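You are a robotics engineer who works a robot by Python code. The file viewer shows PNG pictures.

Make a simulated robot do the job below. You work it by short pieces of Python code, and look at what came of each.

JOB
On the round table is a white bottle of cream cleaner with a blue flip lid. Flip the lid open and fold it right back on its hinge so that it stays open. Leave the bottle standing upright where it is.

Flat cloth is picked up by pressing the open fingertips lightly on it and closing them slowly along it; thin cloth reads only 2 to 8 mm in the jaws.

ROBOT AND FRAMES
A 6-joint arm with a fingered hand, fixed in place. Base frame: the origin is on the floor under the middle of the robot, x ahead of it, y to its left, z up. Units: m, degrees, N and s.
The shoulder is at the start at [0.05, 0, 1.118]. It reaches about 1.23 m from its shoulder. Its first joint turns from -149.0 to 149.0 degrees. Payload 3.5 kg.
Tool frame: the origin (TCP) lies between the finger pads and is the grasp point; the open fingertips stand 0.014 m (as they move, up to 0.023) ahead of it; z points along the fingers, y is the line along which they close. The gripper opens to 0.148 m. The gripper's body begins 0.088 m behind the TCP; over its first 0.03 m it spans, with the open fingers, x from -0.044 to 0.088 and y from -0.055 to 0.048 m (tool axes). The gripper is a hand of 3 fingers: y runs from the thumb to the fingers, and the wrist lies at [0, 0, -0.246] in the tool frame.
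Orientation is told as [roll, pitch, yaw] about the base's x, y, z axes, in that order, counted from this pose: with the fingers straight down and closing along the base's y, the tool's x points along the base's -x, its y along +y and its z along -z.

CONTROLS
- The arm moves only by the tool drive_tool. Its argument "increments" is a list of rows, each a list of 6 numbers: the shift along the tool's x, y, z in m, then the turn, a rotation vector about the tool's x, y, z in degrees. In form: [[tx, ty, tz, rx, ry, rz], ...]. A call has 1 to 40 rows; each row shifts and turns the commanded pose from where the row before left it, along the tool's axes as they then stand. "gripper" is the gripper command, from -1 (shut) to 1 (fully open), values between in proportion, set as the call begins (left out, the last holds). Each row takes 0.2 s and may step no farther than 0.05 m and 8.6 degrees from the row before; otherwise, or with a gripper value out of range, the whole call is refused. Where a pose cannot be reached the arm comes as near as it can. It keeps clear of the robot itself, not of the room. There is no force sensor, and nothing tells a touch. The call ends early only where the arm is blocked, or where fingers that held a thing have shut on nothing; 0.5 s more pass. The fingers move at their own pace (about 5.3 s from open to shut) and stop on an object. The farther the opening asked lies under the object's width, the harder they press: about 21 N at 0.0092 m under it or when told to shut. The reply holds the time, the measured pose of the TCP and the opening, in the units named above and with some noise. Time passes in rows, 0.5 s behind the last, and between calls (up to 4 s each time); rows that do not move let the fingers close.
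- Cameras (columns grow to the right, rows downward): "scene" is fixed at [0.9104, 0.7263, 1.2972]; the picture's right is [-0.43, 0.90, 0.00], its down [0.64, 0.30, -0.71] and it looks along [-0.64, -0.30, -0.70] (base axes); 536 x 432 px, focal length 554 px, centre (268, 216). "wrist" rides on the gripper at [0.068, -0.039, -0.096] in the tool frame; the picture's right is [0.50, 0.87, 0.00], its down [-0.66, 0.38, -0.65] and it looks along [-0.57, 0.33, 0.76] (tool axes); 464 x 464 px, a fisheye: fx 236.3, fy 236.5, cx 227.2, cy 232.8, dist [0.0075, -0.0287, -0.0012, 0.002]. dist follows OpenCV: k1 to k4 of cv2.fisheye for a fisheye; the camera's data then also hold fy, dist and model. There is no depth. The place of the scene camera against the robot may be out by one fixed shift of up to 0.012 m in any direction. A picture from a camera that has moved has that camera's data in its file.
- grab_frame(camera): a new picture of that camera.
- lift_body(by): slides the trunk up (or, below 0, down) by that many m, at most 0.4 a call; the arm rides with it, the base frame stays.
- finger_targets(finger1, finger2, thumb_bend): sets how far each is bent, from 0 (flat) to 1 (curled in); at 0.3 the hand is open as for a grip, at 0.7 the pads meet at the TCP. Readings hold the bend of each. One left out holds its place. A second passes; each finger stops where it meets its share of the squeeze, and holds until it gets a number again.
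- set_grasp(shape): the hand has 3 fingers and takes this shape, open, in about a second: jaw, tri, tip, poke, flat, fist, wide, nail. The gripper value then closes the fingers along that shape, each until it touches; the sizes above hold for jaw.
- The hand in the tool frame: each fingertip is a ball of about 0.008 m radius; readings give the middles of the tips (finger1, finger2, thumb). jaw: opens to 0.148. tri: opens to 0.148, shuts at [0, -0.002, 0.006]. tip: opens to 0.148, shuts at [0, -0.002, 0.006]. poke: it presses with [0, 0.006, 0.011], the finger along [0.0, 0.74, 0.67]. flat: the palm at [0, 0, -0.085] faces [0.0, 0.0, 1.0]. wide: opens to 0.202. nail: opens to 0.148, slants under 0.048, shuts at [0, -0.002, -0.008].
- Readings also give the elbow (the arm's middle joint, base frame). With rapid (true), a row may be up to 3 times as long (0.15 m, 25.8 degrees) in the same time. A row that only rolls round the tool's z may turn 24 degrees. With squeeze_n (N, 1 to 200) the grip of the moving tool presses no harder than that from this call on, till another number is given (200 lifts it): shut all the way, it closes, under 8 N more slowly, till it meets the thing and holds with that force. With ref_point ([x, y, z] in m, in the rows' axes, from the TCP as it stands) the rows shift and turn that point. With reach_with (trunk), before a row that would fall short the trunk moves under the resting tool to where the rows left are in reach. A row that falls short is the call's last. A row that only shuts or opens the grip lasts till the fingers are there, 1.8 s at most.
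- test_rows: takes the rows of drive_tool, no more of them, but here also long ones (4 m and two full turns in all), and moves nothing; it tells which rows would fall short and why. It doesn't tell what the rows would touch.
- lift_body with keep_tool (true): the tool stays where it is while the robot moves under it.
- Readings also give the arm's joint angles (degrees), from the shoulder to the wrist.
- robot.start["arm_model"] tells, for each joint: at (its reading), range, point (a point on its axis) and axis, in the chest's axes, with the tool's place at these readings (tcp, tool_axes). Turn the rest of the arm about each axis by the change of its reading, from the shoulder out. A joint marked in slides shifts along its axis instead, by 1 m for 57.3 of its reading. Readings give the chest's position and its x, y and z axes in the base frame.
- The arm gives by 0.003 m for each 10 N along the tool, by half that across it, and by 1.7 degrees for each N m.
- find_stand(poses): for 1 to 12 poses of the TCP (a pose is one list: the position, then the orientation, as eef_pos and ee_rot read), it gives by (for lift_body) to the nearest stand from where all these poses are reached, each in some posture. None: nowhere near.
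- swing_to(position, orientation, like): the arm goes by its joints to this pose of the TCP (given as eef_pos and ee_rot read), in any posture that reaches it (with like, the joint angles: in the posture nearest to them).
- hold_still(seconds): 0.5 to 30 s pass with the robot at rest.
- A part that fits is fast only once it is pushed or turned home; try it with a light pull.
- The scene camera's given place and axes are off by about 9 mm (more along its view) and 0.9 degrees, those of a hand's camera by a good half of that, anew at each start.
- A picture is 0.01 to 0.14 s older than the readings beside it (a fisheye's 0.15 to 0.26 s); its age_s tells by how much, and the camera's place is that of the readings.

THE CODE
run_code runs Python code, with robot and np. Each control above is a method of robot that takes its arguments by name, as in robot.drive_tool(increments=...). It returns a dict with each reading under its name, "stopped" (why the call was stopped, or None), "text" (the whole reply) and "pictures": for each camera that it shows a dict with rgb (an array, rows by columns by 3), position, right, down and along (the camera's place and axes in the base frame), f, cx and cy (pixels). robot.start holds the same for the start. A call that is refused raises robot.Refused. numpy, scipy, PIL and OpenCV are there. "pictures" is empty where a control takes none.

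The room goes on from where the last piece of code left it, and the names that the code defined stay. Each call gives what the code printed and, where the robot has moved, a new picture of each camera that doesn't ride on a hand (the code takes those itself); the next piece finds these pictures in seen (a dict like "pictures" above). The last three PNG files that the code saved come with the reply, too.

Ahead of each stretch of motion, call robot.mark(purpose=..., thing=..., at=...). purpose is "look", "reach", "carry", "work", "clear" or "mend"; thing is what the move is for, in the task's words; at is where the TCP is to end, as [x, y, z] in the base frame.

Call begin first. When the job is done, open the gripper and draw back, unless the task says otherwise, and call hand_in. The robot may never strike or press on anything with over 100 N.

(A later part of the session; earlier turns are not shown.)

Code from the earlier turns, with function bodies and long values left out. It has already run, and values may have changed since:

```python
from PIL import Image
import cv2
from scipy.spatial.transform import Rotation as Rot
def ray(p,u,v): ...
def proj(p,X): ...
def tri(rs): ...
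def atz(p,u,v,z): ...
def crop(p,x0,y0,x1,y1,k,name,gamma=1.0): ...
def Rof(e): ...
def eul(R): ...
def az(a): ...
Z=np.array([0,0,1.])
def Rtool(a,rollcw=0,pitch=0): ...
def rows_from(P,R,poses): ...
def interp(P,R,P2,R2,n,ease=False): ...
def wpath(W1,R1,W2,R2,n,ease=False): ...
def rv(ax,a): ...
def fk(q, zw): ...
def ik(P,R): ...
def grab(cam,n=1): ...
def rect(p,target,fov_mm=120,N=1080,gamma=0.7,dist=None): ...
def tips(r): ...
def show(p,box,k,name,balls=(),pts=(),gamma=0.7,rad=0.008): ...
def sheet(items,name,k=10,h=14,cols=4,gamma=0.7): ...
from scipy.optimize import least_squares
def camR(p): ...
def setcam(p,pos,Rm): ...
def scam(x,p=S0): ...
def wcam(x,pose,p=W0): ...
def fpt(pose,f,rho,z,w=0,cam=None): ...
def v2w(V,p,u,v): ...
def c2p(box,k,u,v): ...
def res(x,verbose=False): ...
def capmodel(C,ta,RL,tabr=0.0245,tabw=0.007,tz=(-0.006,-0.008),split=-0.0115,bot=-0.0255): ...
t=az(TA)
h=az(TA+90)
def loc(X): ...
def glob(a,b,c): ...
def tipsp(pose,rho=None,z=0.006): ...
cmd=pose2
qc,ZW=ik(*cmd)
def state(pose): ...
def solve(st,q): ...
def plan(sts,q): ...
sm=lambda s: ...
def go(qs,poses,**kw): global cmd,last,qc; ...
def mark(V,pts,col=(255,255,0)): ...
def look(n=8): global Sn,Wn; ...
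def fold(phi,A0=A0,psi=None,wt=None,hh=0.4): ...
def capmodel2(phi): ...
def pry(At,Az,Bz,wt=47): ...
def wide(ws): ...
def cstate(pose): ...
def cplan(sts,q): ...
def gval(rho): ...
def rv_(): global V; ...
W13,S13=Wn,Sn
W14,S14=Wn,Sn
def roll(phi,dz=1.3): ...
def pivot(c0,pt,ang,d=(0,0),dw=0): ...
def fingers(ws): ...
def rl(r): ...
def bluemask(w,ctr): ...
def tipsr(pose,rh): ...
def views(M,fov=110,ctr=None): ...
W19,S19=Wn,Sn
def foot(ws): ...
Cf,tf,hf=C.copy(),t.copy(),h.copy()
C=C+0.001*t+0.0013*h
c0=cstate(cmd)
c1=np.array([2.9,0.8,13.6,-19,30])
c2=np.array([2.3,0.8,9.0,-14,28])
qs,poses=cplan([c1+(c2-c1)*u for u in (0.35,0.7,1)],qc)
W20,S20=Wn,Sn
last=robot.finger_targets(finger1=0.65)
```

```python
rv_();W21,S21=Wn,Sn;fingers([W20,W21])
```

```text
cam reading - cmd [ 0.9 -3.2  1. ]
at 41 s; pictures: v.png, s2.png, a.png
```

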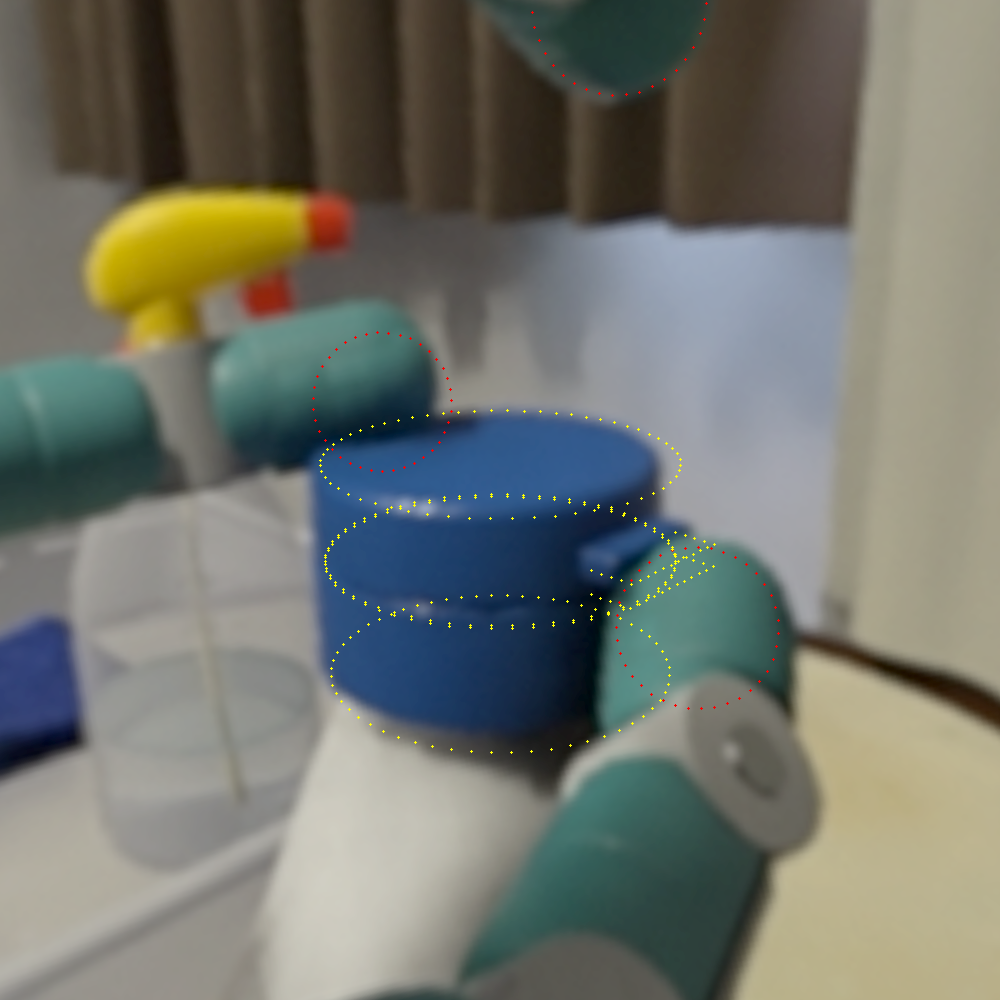

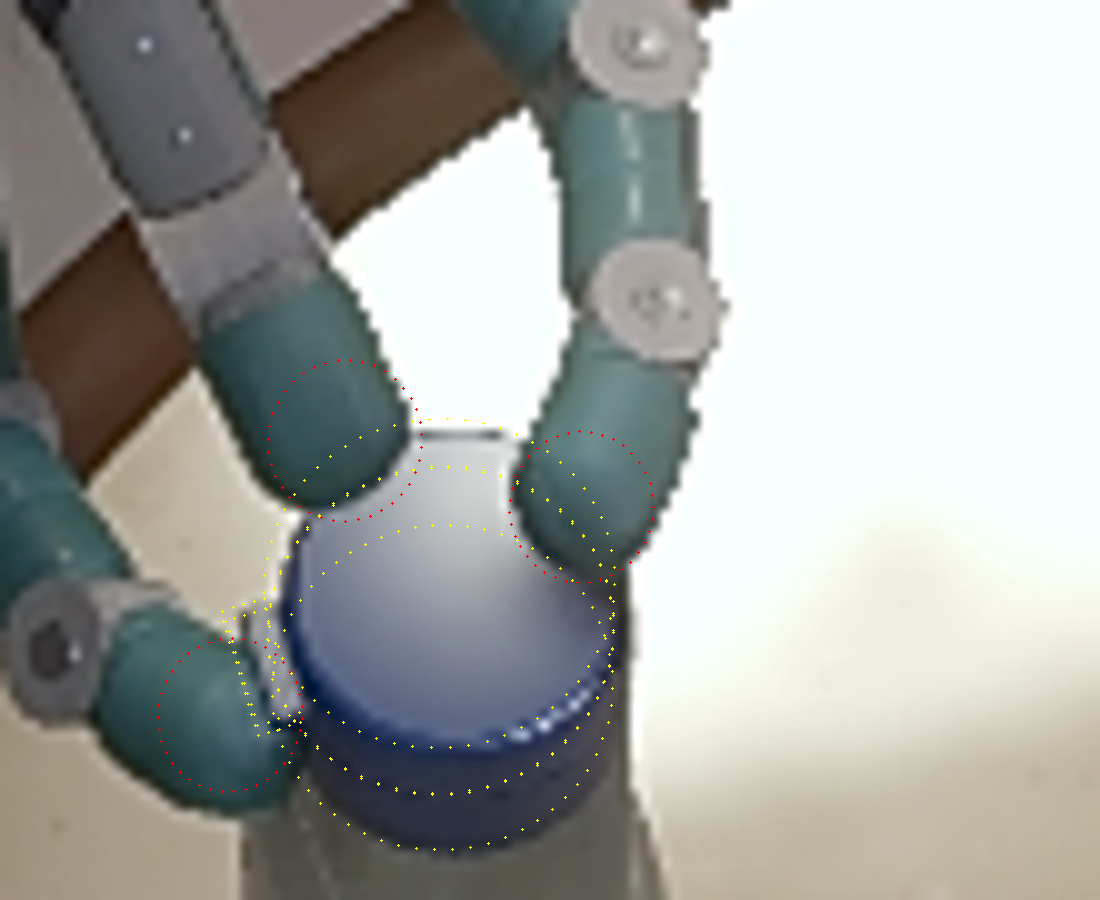

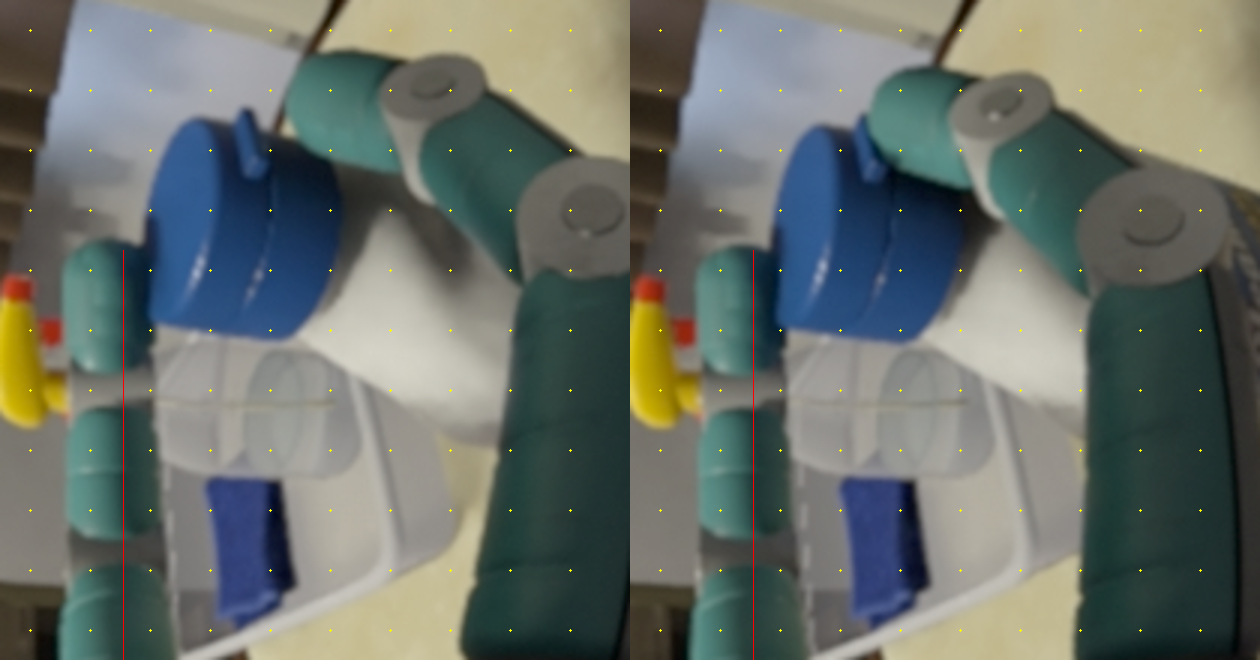

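```python
c0=cstate(cmd)
sts=[]
for u in (0.25,0.5,0.75,1.0):
    st=pivot(c0,(-4,-5),6*u,dw=-2*u);st[1]-=1*u;sts.append(st)
qs,poses=cplan(sts,qc)
robot.mark(purpose='work',thing='blue flip lid: flip it open',at=[float(x) for x in poses[-1][0]])
go(qs,poses);print(rl(last))
```

```text
t: 42.2
eef_pos: [0.6268, 0.5805, 0.7127]
ee_rot: [-86.2, -8.9, 139.0]
width: 0.0458
shape: fingers
bend: [0.56, 0.65, 0.55]
fingertips: [[0.0268, 0.0164, 0.0089], [-0.0169, 0.005, 0.0054], [0.0002, -0.0374, 0.0061]]
joint angles: [-43.3, 0.0, 3.9, 3.9, 58.8, -7.3, 129.9]
elbow: [0.3947, 0.3255, 0.7308]
joints allow a turn about the tool's z of: [40.0, -300.0]
trunk travel left (down, up): [-0.243, 0.727]
chest position: [0.0006, -0.0004, 0.7276]
chest axes: [[1.0, 0.0001, 0.0002], [-0.0001, 1.0, 0.0001], [-0.0002, -0.0001, 1.0]]
cmd [0.6267 0.5803 0.7123] [-86.1778  -7.9671 139.2299] [ 43.1874   0.5746  59.9727  -7.581  127.7945]
tips cmd [ 26.8   1.1 -10.7 -29.6  -4.1  -2.8   5.1   2.4  42.2]
tips meas [ 24.4   3.9 -10.5 -16.6  -2.5   7.7   6.4   3.1  46.8]
[(31.4, 0.8, 8.9), (17.1, 4.1, 5.4), (37.4, 0.2, 6.1000000000000005)]
at 42 s; pictures: scene
```

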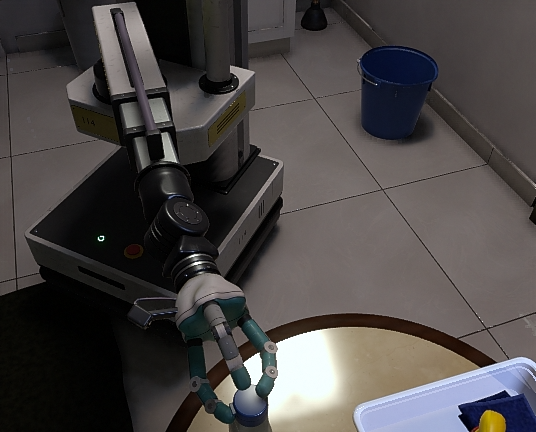

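```python
rv_();W22,S22=Wn,Sn;wide([W21,W22])
```

```text
cam reading - cmd [-1.  -0.8  0.3]
at 42 s; pictures: v.png, s2.png, b.png
```

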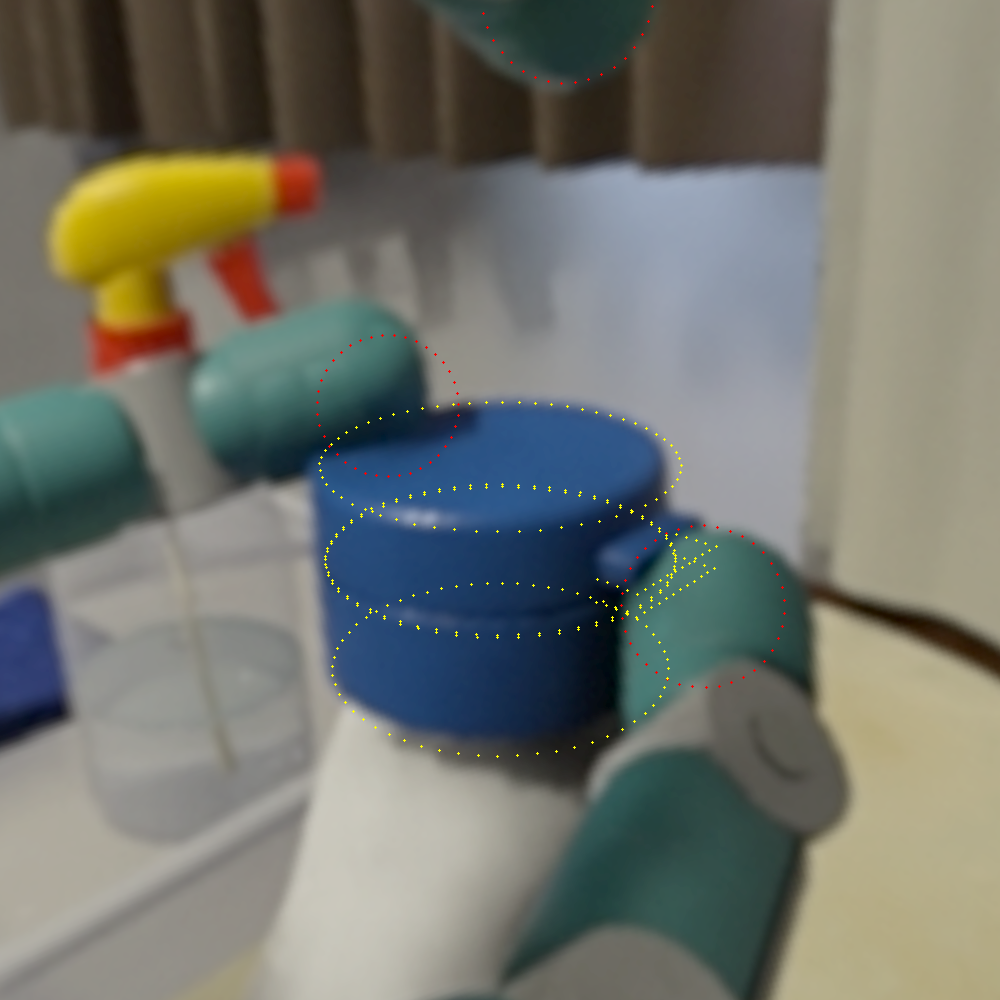

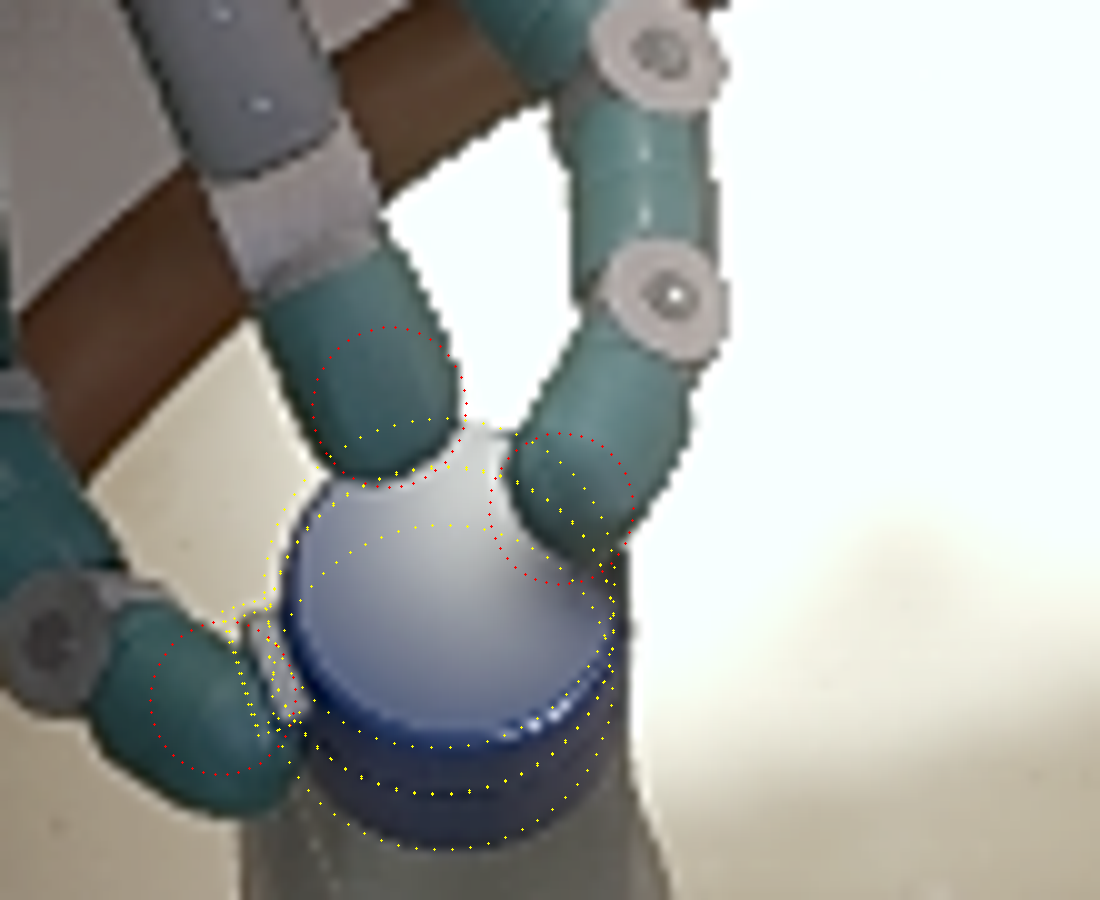

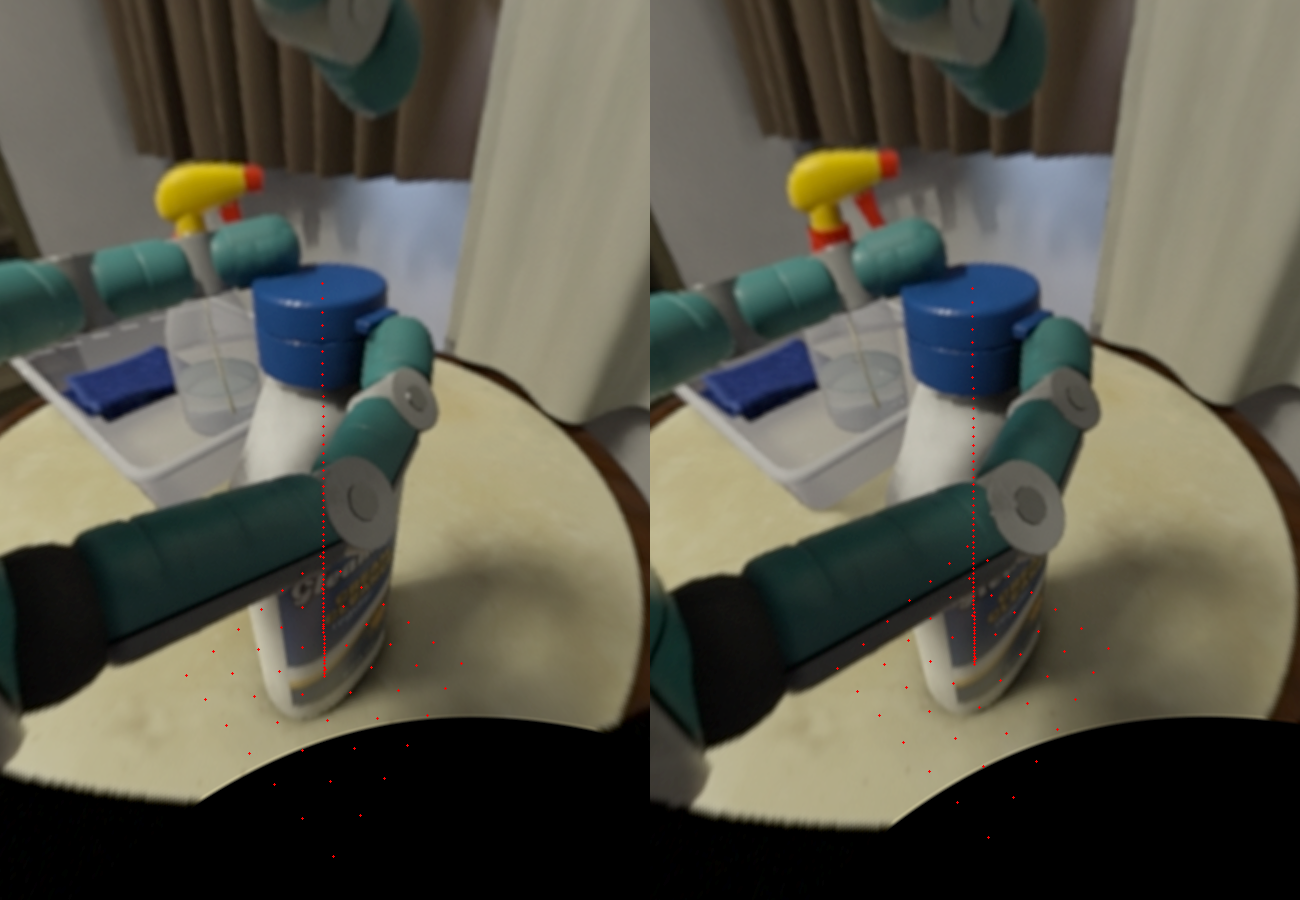

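```python
look(12);W22,S22=Wn,Sn
Image.fromarray(np.hstack([rect(w,C-0.011*Z,60,800,gamma=0.6)['rgb'] for w in (W20,W22)])).save('v.png')
foot([W19,W20,W21,W22])
Image.fromarray(np.hstack([np.array(Image.fromarray(((s_['rgb'][375:432,220:280]/255.)**.6*255).astype(np.uint8)).resize((540,513),Image.BICUBIC)) for s_ in (S19,S21,S22)])).save('s2.png')
```

```text
cam reading - cmd [-1.  -0.8  0.3]
at 42 s; pictures: v.png, b.png, s2.png
```

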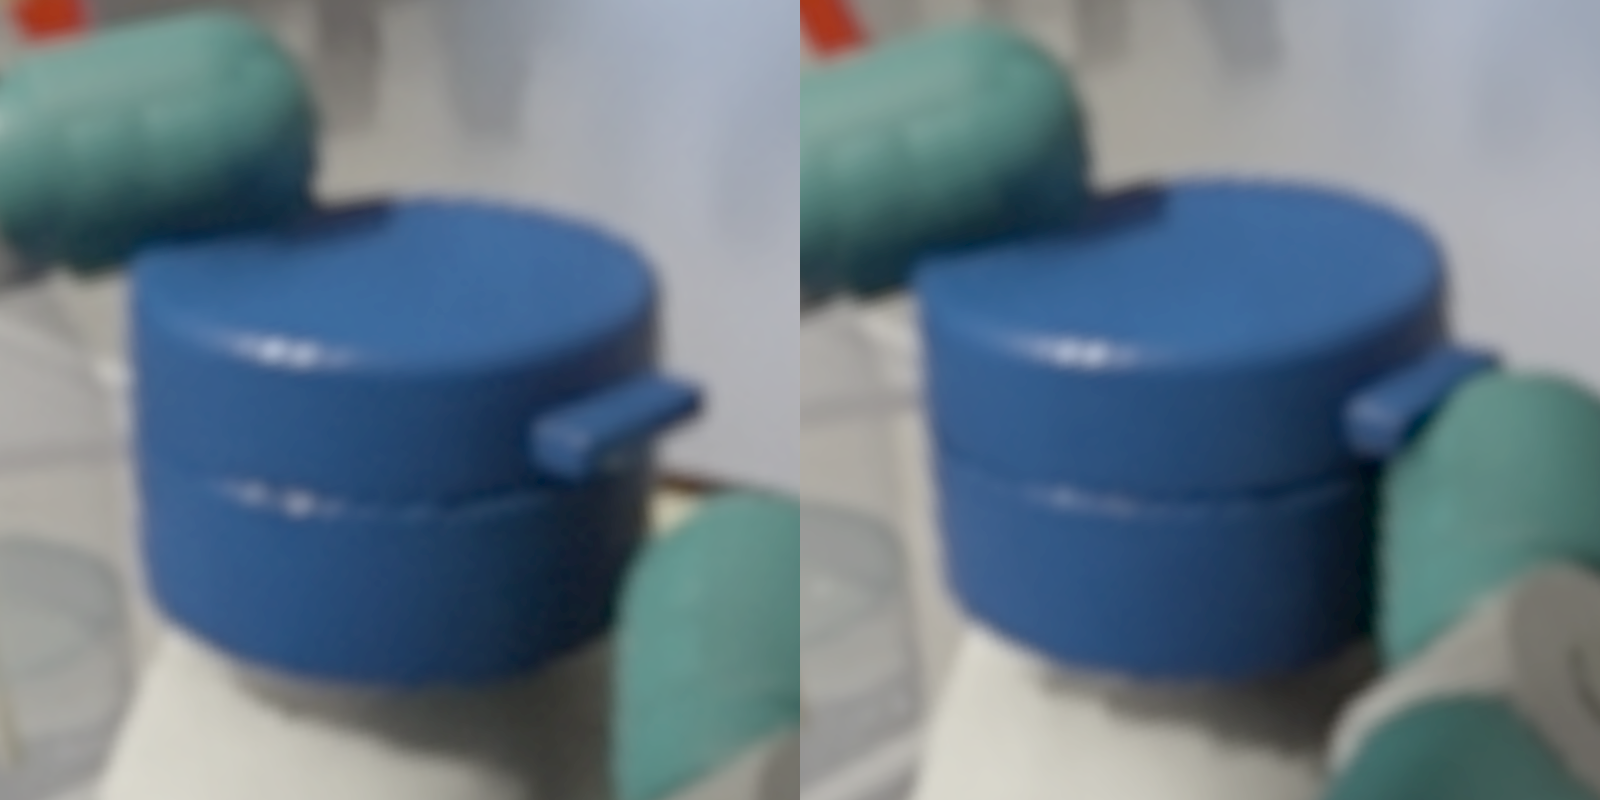

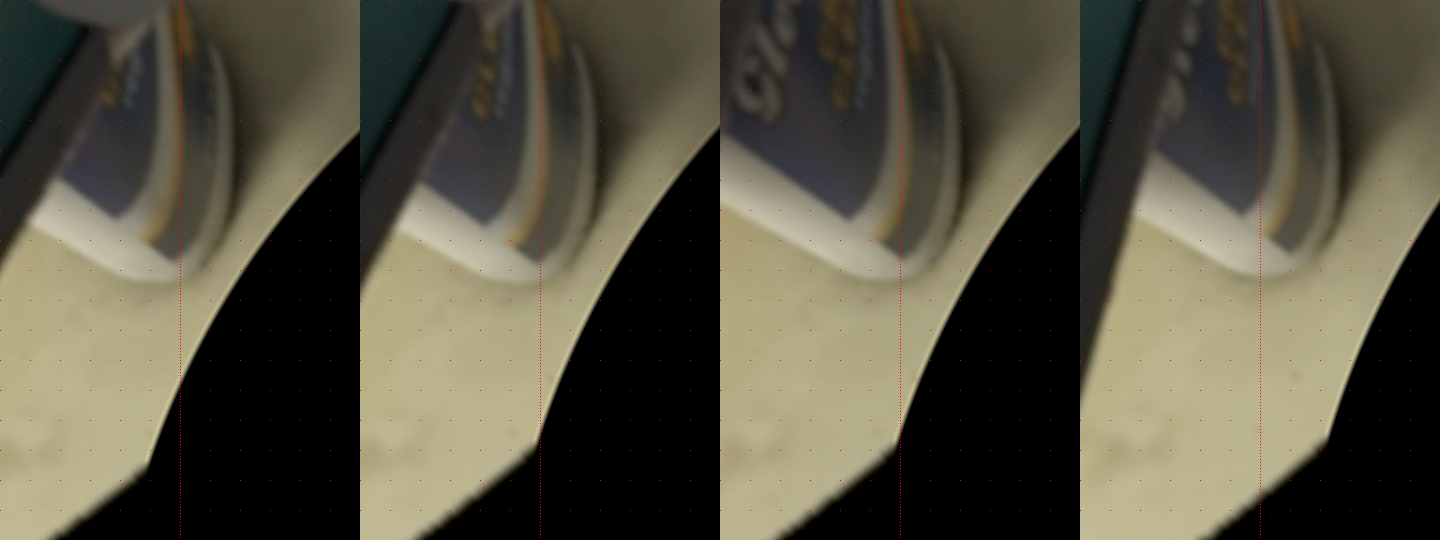

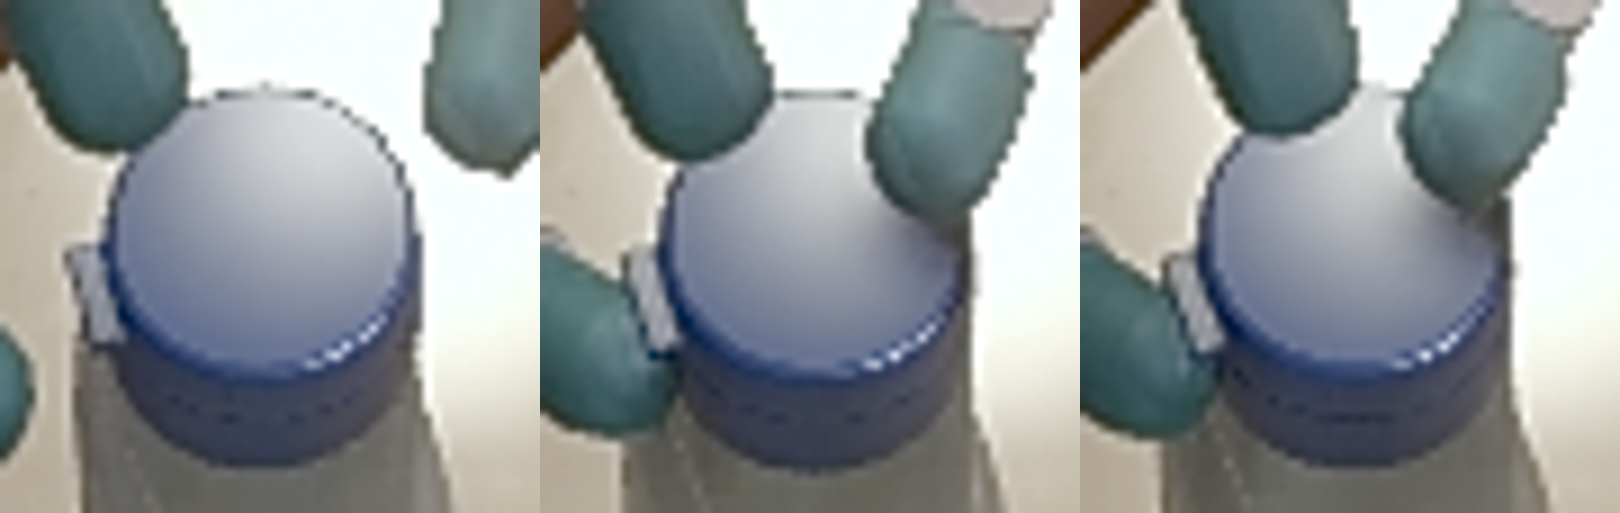

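```python
c0=cstate(cmd)
sts=[pivot(c0,(0,0),5.5*u,dw=-2*u) for u in (0.25,0.5,0.75,1.0)]
qs,poses=cplan(sts,qc)
go(qs,poses);print(rl(last))
```

```text
t: 43.3
eef_pos: [0.6264, 0.5812, 0.7131]
ee_rot: [-86.3, -3.4, 139.3]
width: 0.0472
shape: fingers
bend: [0.55, 0.66, 0.55]
fingertips: [[0.0278, 0.019, 0.0102], [-0.0163, 0.0038, 0.005], [0.0002, -0.0374, 0.0061]]
joint angles: [-43.4, 0.0, 3.8, 3.8, 58.7, -7.1, 124.5]
elbow: [0.3976, 0.3264, 0.7289]
joints allow a turn about the tool's z of: [50.0, -300.0]
trunk travel left (down, up): [-0.243, 0.727]
chest position: [0.0005, -0.0004, 0.7276]
chest axes: [[1.0, 0.0001, 0.0003], [-0.0001, 1.0, 0.0001], [-0.0003, -0.0001, 1.0]]
cmd [0.6261 0.581  0.7123] [-86.2186  -2.4891 139.3487] [ 43.3867   0.5744  58.2546  -7.1939 124.0377]
tips cmd [ 27.7   1.3  -8.1 -29.2  -4.   -5.6   1.1   2.1  42.5]
tips meas [ 26.2   5.6 -10.4 -16.4  -2.6   7.7   2.1   2.9  47.6]
[(33.6, 2.6, 10.200000000000001), (16.0, 4.9, 5.0), (37.4, 0.2, 6.1000000000000005)]
at 43 s; pictures: scene
```

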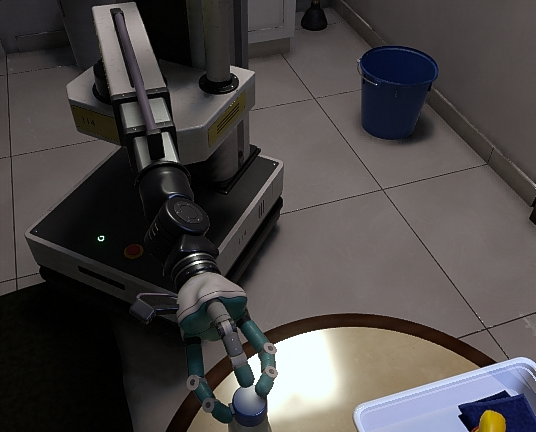

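```python
rv_();W23,S23=Wn,Sn;wide([W22,W23])
```

```text
cam reading - cmd [-1.5 -2.7 -0.3]
at 43 s; pictures: v.png, s2.png, b.png
```

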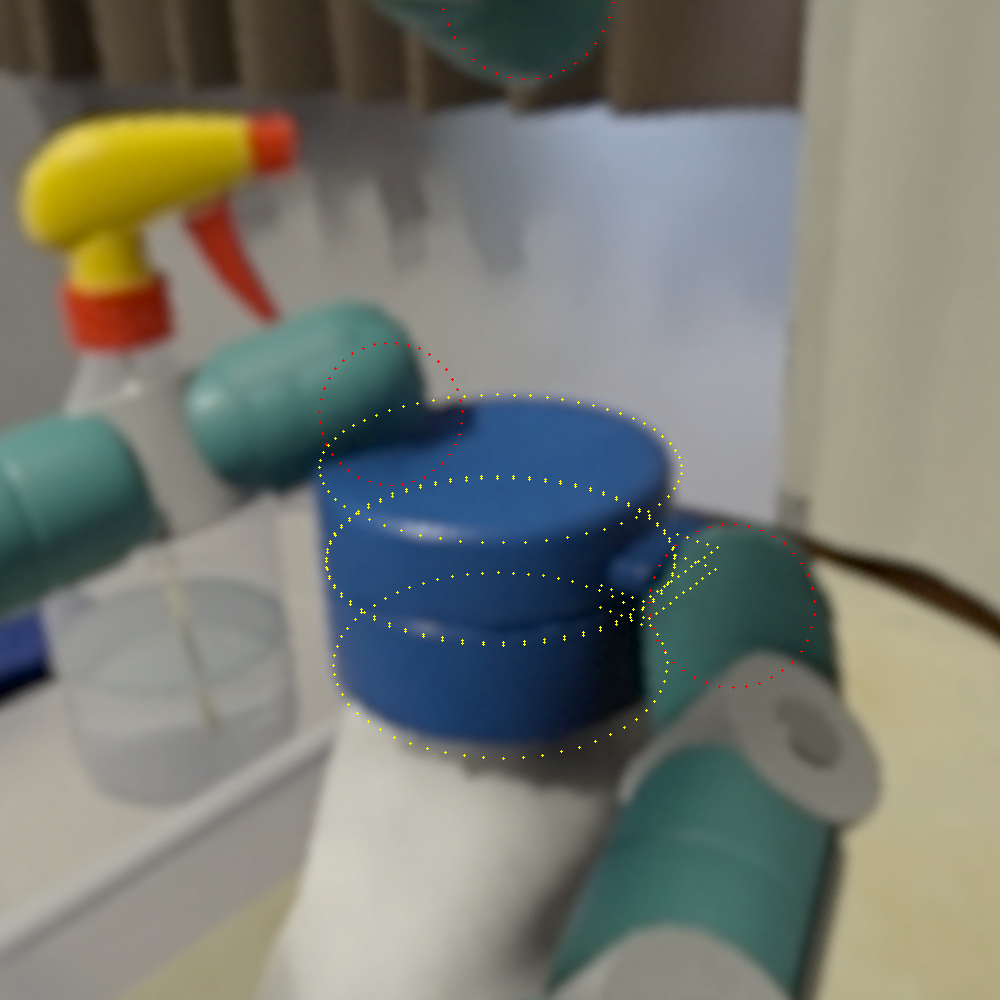

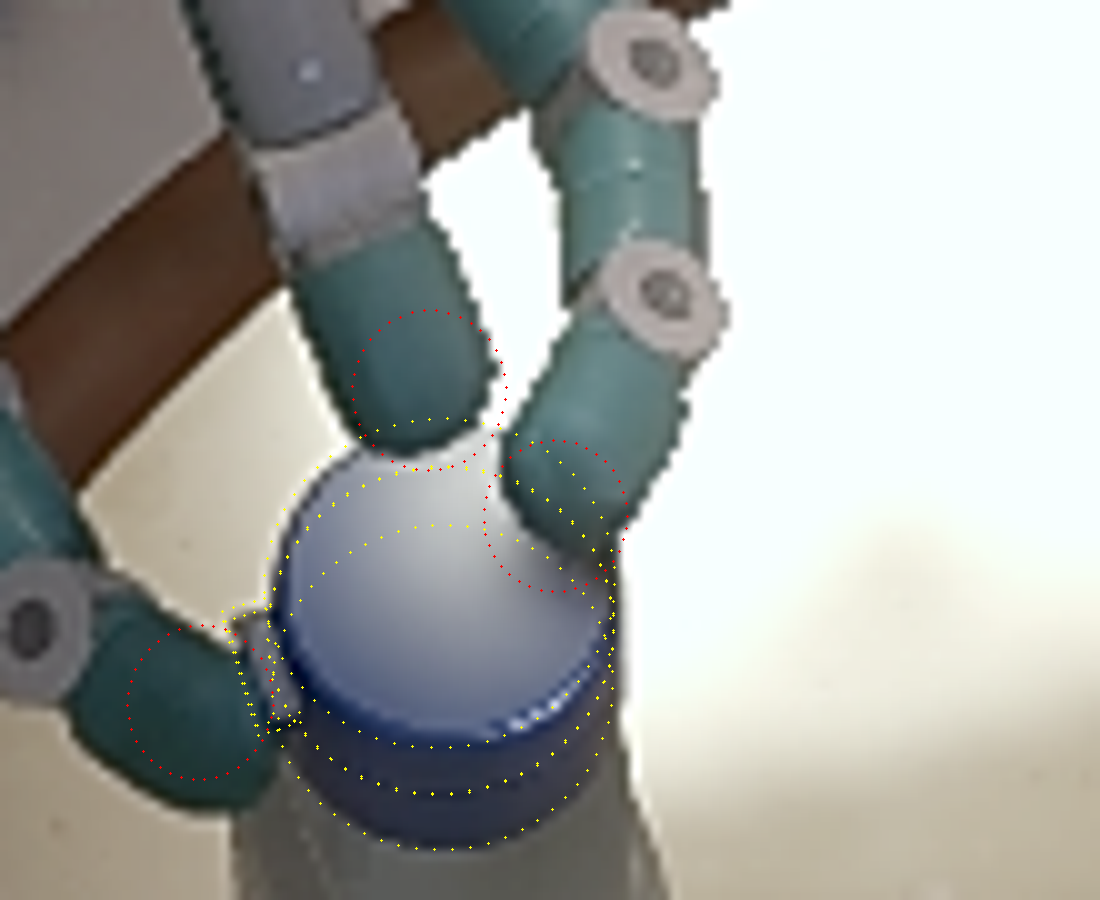

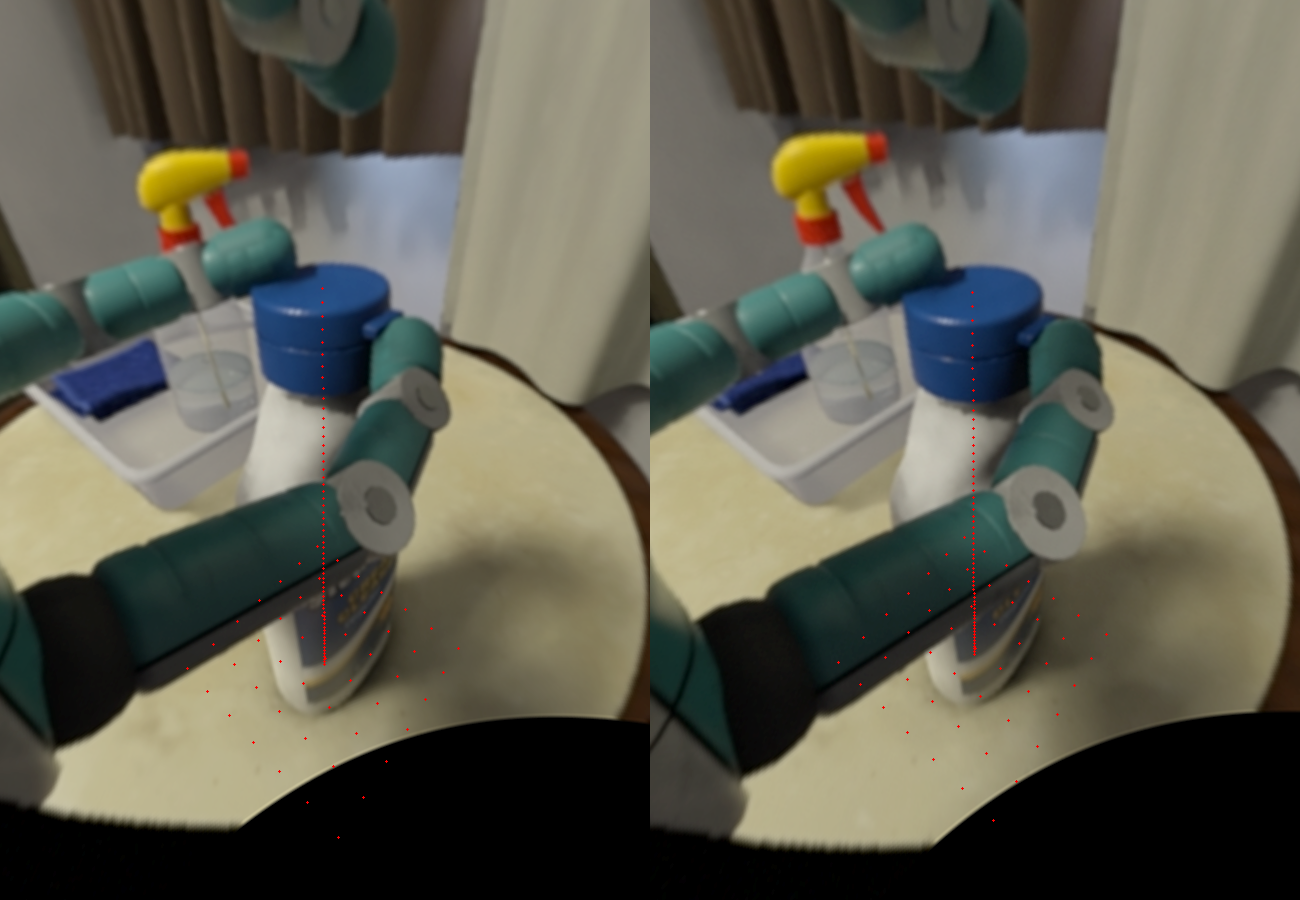

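```python
c0=cstate(cmd)
qs,poses=cplan([c0+np.array([0,-0.7,-1.0,0.3,0]),c0+np.array([0,-1.2,-2.0,0.6,0])],qc)
go(qs,poses);print(rl(last))
last=robot.finger_targets(finger1=0.71);print(last['text']);print(loc(tips(last)),rl(last))
```

```text
t: 44.1
eef_pos: [0.6248, 0.5794, 0.7101]
ee_rot: [-86.0, -2.5, 139.1]
width: 0.047
shape: fingers
bend: [0.55, 0.67, 0.55]
fingertips: [[0.0283, 0.0186, 0.0099], [-0.0165, 0.0017, 0.0041], [0.0002, -0.0374, 0.0061]]
joint angles: [-43.5, 0.0, 3.8, 3.8, 54.2, -7.1, 128.2]
elbow: [0.3945, 0.3254, 0.7292]
joints allow a turn about the tool's z of: [50.0, -300.0]
trunk travel left (down, up): [-0.243, 0.727]
chest position: [0.0004, -0.0004, 0.7276]
chest axes: [[1.0, 0.0001, 0.0005], [-0.0001, 1.0, 0.0003], [-0.0005, -0.0003, 1.0]]
cmd [0.6252 0.5801 0.7104] [-85.7633  -1.8916 139.3762] [ 43.3856   0.5734  55.2678  -7.4463 126.4022]
tips cmd [ 27.9   0.   -9.8 -29.   -5.3  -7.9   0.7   1.1  40.5]
tips meas [ 27.3   2.8 -12.7 -16.2  -5.7   6.5   1.7   0.7  44.6]
[(33.8, 2.0, 9.9), (15.1, 6.8, 4.1000000000000005), (37.4, 0.2, 6.1000000000000005)]
t: 45.0
eef_pos: [0.6245, 0.5782, 0.7116]
ee_rot: [-86.1, -2.5, 139.0]
width: 0.038
shape: fingers
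bend: [0.6, 0.61, 0.55]
fingertips: [[0.0206, 0.0111, 0.009], [-0.0263, 0.0022, 0.006], [0.0002, -0.0374, 0.0061]]
joint angles: [-43.5, 0.0, 3.8, 3.8, 54.6, -7.0, 127.8]
elbow: [0.3945, 0.3254, 0.7292]
trunk travel left (down, up): [-0.243, 0.727]
chest position: [0.0004, -0.0005, 0.7276]
chest axes: [[1.0, -0.0001, 0.0005], [0.0001, 1.0, 0.0004], [-0.0005, -0.0004, 1.0]]
[[ 20.6   0.7  -3.3]
 [-25.4  -5.7   7.8]
 [  2.4  -0.5  46.2]] [(23.4, -0.7, 9.0), (23.9, 11.2, 6.0), (37.4, 0.2, 6.1000000000000005)]
at 45 s; pictures: scene
```

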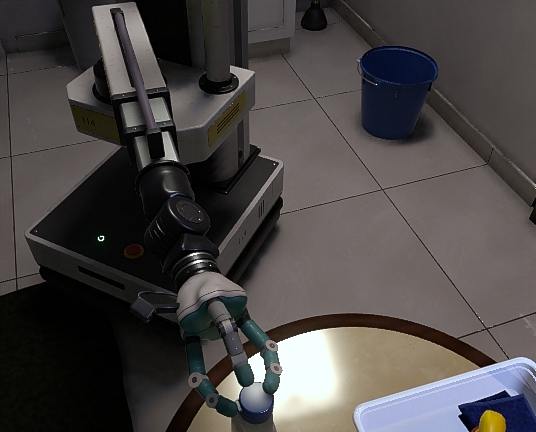

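```python
rv_();W24,S24=Wn,Sn;fingers([W23,W24])
```

```text
cam reading - cmd [-0.8 -3.   1. ]
at 45 s; pictures: v.png, s2.png, a.png
```

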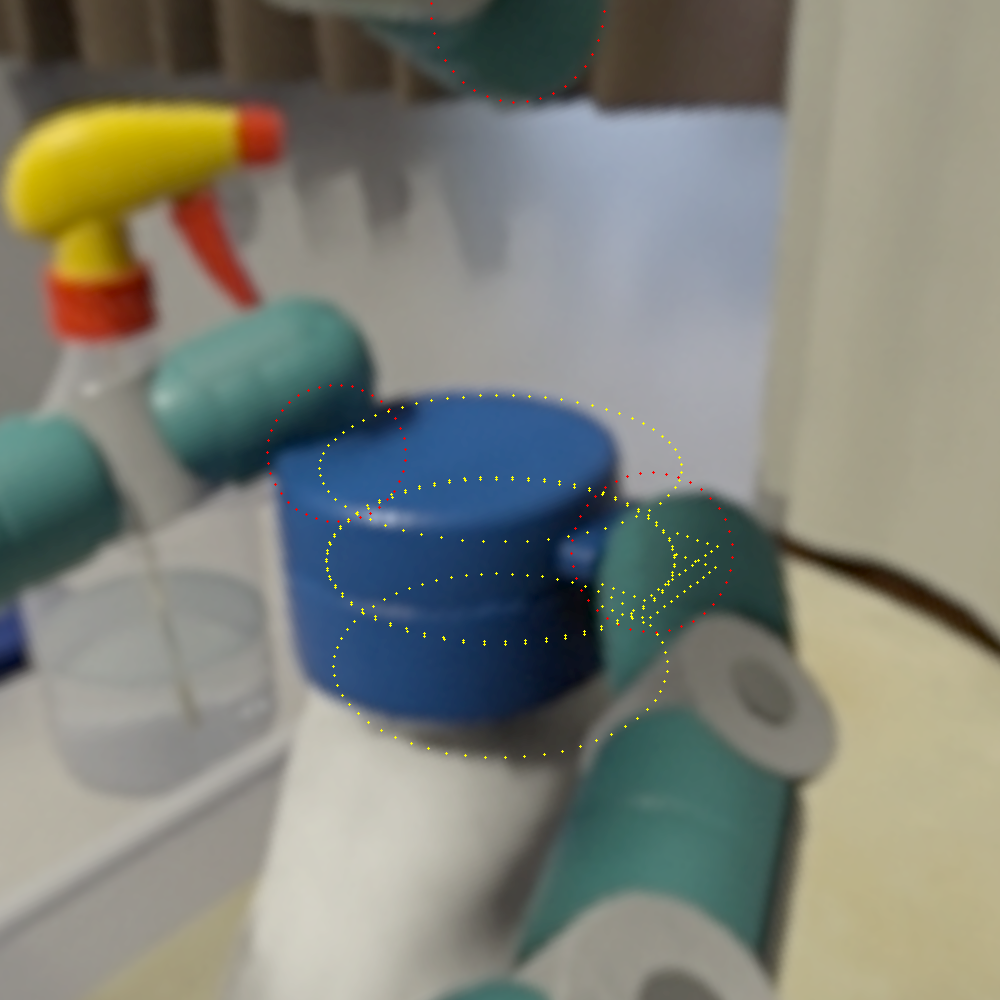

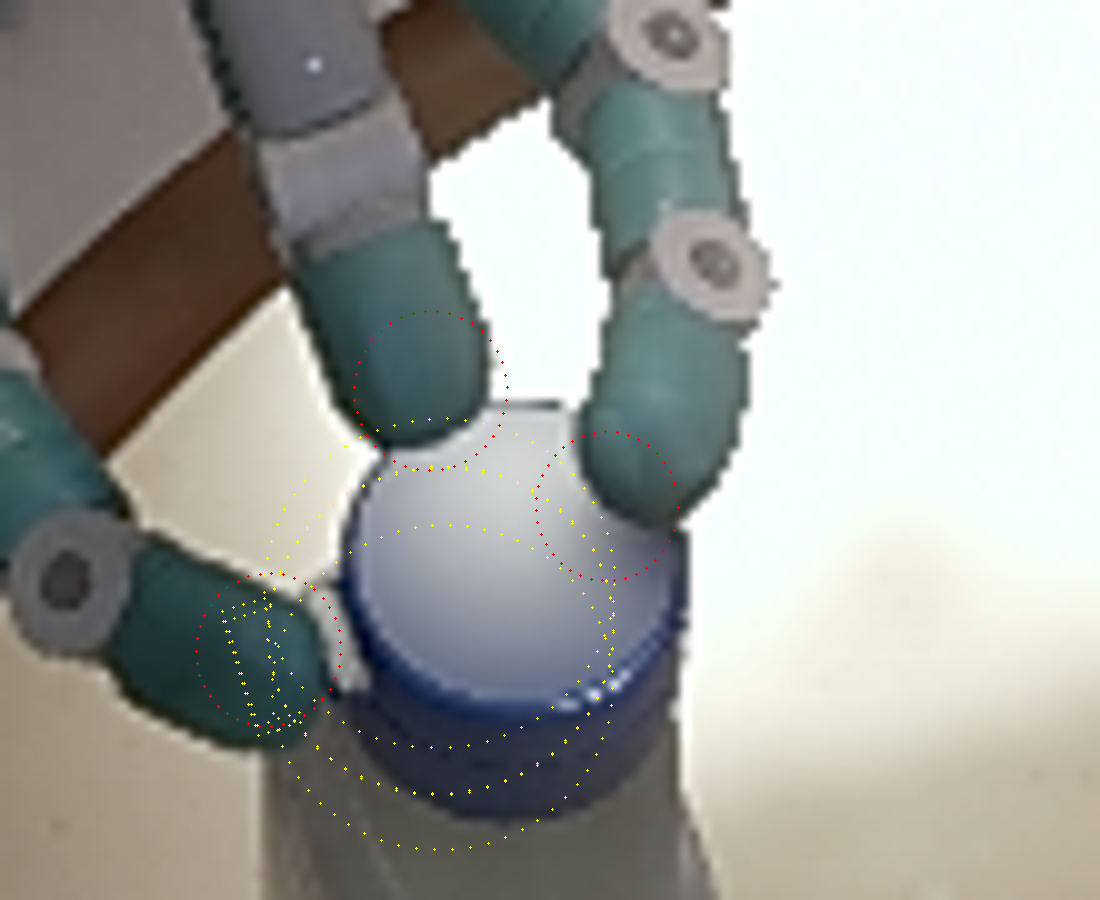

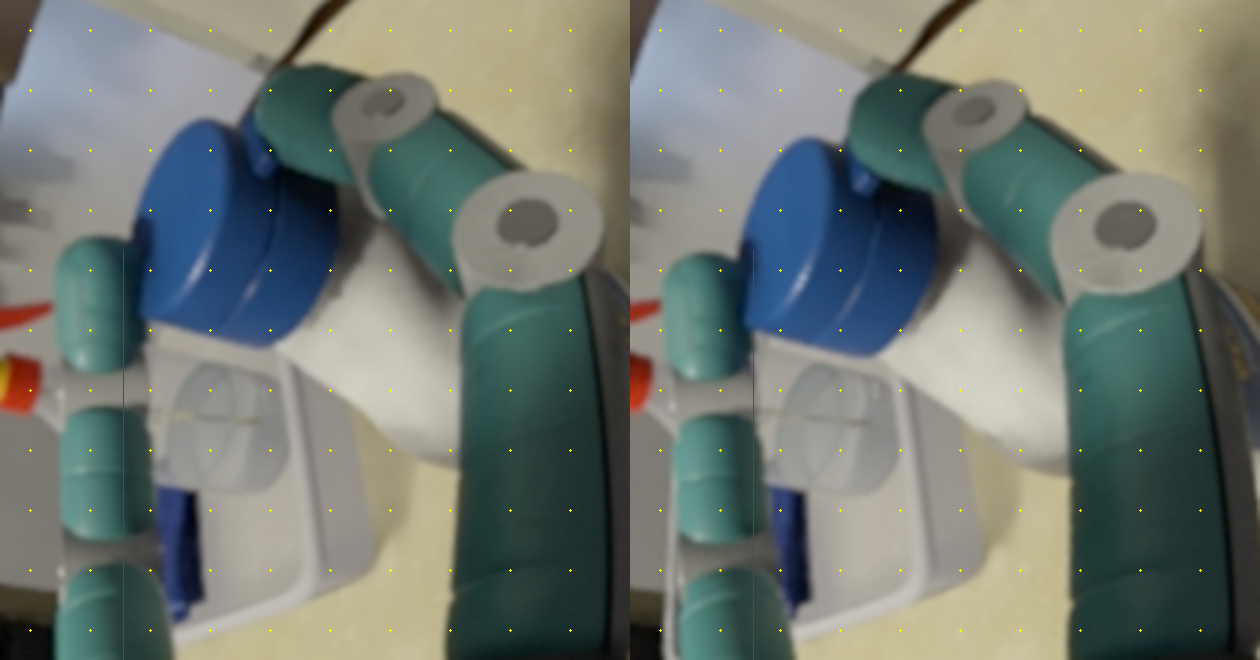

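```python
look(10);W24,S24=Wn,Sn
robot.mark(purpose='mend',thing='blue flip lid: reseat the fingertip that slid off the tab',at=[float(x) for x in cmd[0]])
last=robot.finger_targets(finger1=0.52);print(last['text']);print(loc(tips(last)),rl(last))
```

```text
cam reading - cmd [-0.8 -3.   1. ]
t: 46.1
eef_pos: [0.6241, 0.5782, 0.71]
ee_rot: [-85.8, -2.1, 139.3]
width: 0.053
shape: fingers
bend: [0.51, 0.61, 0.55]
fingertips: [[0.0354, 0.0206, 0.0068], [-0.0264, 0.0032, 0.006], [0.0002, -0.0374, 0.0061]]
joint angles: [-43.5, 0.0, 3.8, 3.8, 54.2, -7.2, 127.5]
elbow: [0.3945, 0.3254, 0.7292]
trunk travel left (down, up): [-0.243, 0.727]
chest position: [0.0007, -0.0002, 0.7276]
chest axes: [[1.0, 0.0, 0.0], [0.0, 1.0, -0.0001], [0.0, 0.0001, 1.0]]
[[ 35.   -1.1 -14.6]
 [-25.9  -6.2   5. ]
 [  1.8  -0.6  44.5]] [(41.0, 0.1, 6.8), (24.5, 10.4, 6.0), (37.4, 0.2, 6.1000000000000005)]
at 46 s; pictures: scene
```

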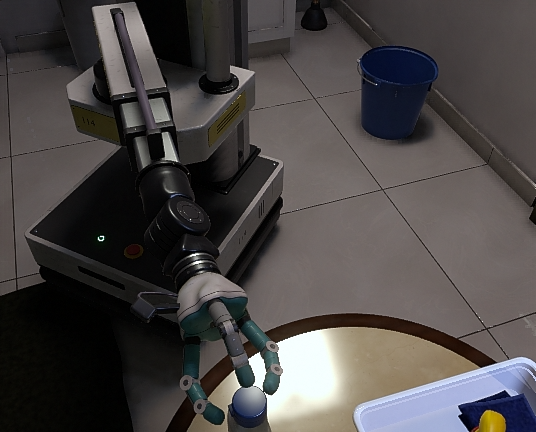

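```python
look(10);W25,S25=Wn,Sn;V=views(capmodel2(0))
def relrot(wa,wb):
    ga,gb=[cv2.cvtColor(w['rgb'],cv2.COLOR_RGB2GRAY).astype(np.float32) for w in (wa,wb)]
    def nrm(g):
        l=np.log(g+8);return np.clip((l-cv2.GaussianBlur(l,(0,0),6))*200+128,0,255).astype(np.uint8)
    ga,gb=nrm(ga),nrm(gb)
    m=np.zeros_like(ga);cv2.circle(m,(227,233),225,255,-1);m[140:]=0;m[265:395,135:195]=255
    pa=cv2.goodFeaturesToTrack(ga,150,0.01,6,mask=m);pb,o,e=cv2.calcOpticalFlowPyrLK(ga,gb,pa,None,winSize=(17,17),maxLevel=1)
    k=(o[:,0]==1)&(e[:,0]<12);pa=pa[k,0];pb=pb[k,0]
    da=np.array([ray(wa,*p_)[1] for p_ in pa]);db=np.array([ray(wb,*p_)[1] for p_ in pb])
    r=least_squares(lambda x:(Rot.from_rotvec(x).apply(db)-da).ravel()*236,np.zeros(3),loss='cauchy',f_scale=0.15)
    x=np.degrees(r.x);return len(pa),np.round([x@tf,x@hf,x[2]],3),np.median(np.abs(r.fun))
for n_,a,b in (('13-14',W13,W14),('20-21',W20,W21),('25-24',W25,W24)): print(n_,relrot(a,b))
foot([W19,W23,W24,W25]);fingers([W24,W25])
```

```text
cam reading - cmd [ 0.2 -1.5  1.4]
13-14 (78, array([-0.044, -0.002,  0.012]), np.float64(0.03297358744053891))
20-21 (84, array([-0.059,  0.367, -0.082]), np.float64(0.12619017137665134))
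25-24 (125, array([ 0.134,  0.605, -0.133]), np.float64(0.1437732542990977))
at 46 s; pictures: s2.png, b.png, a.png
```

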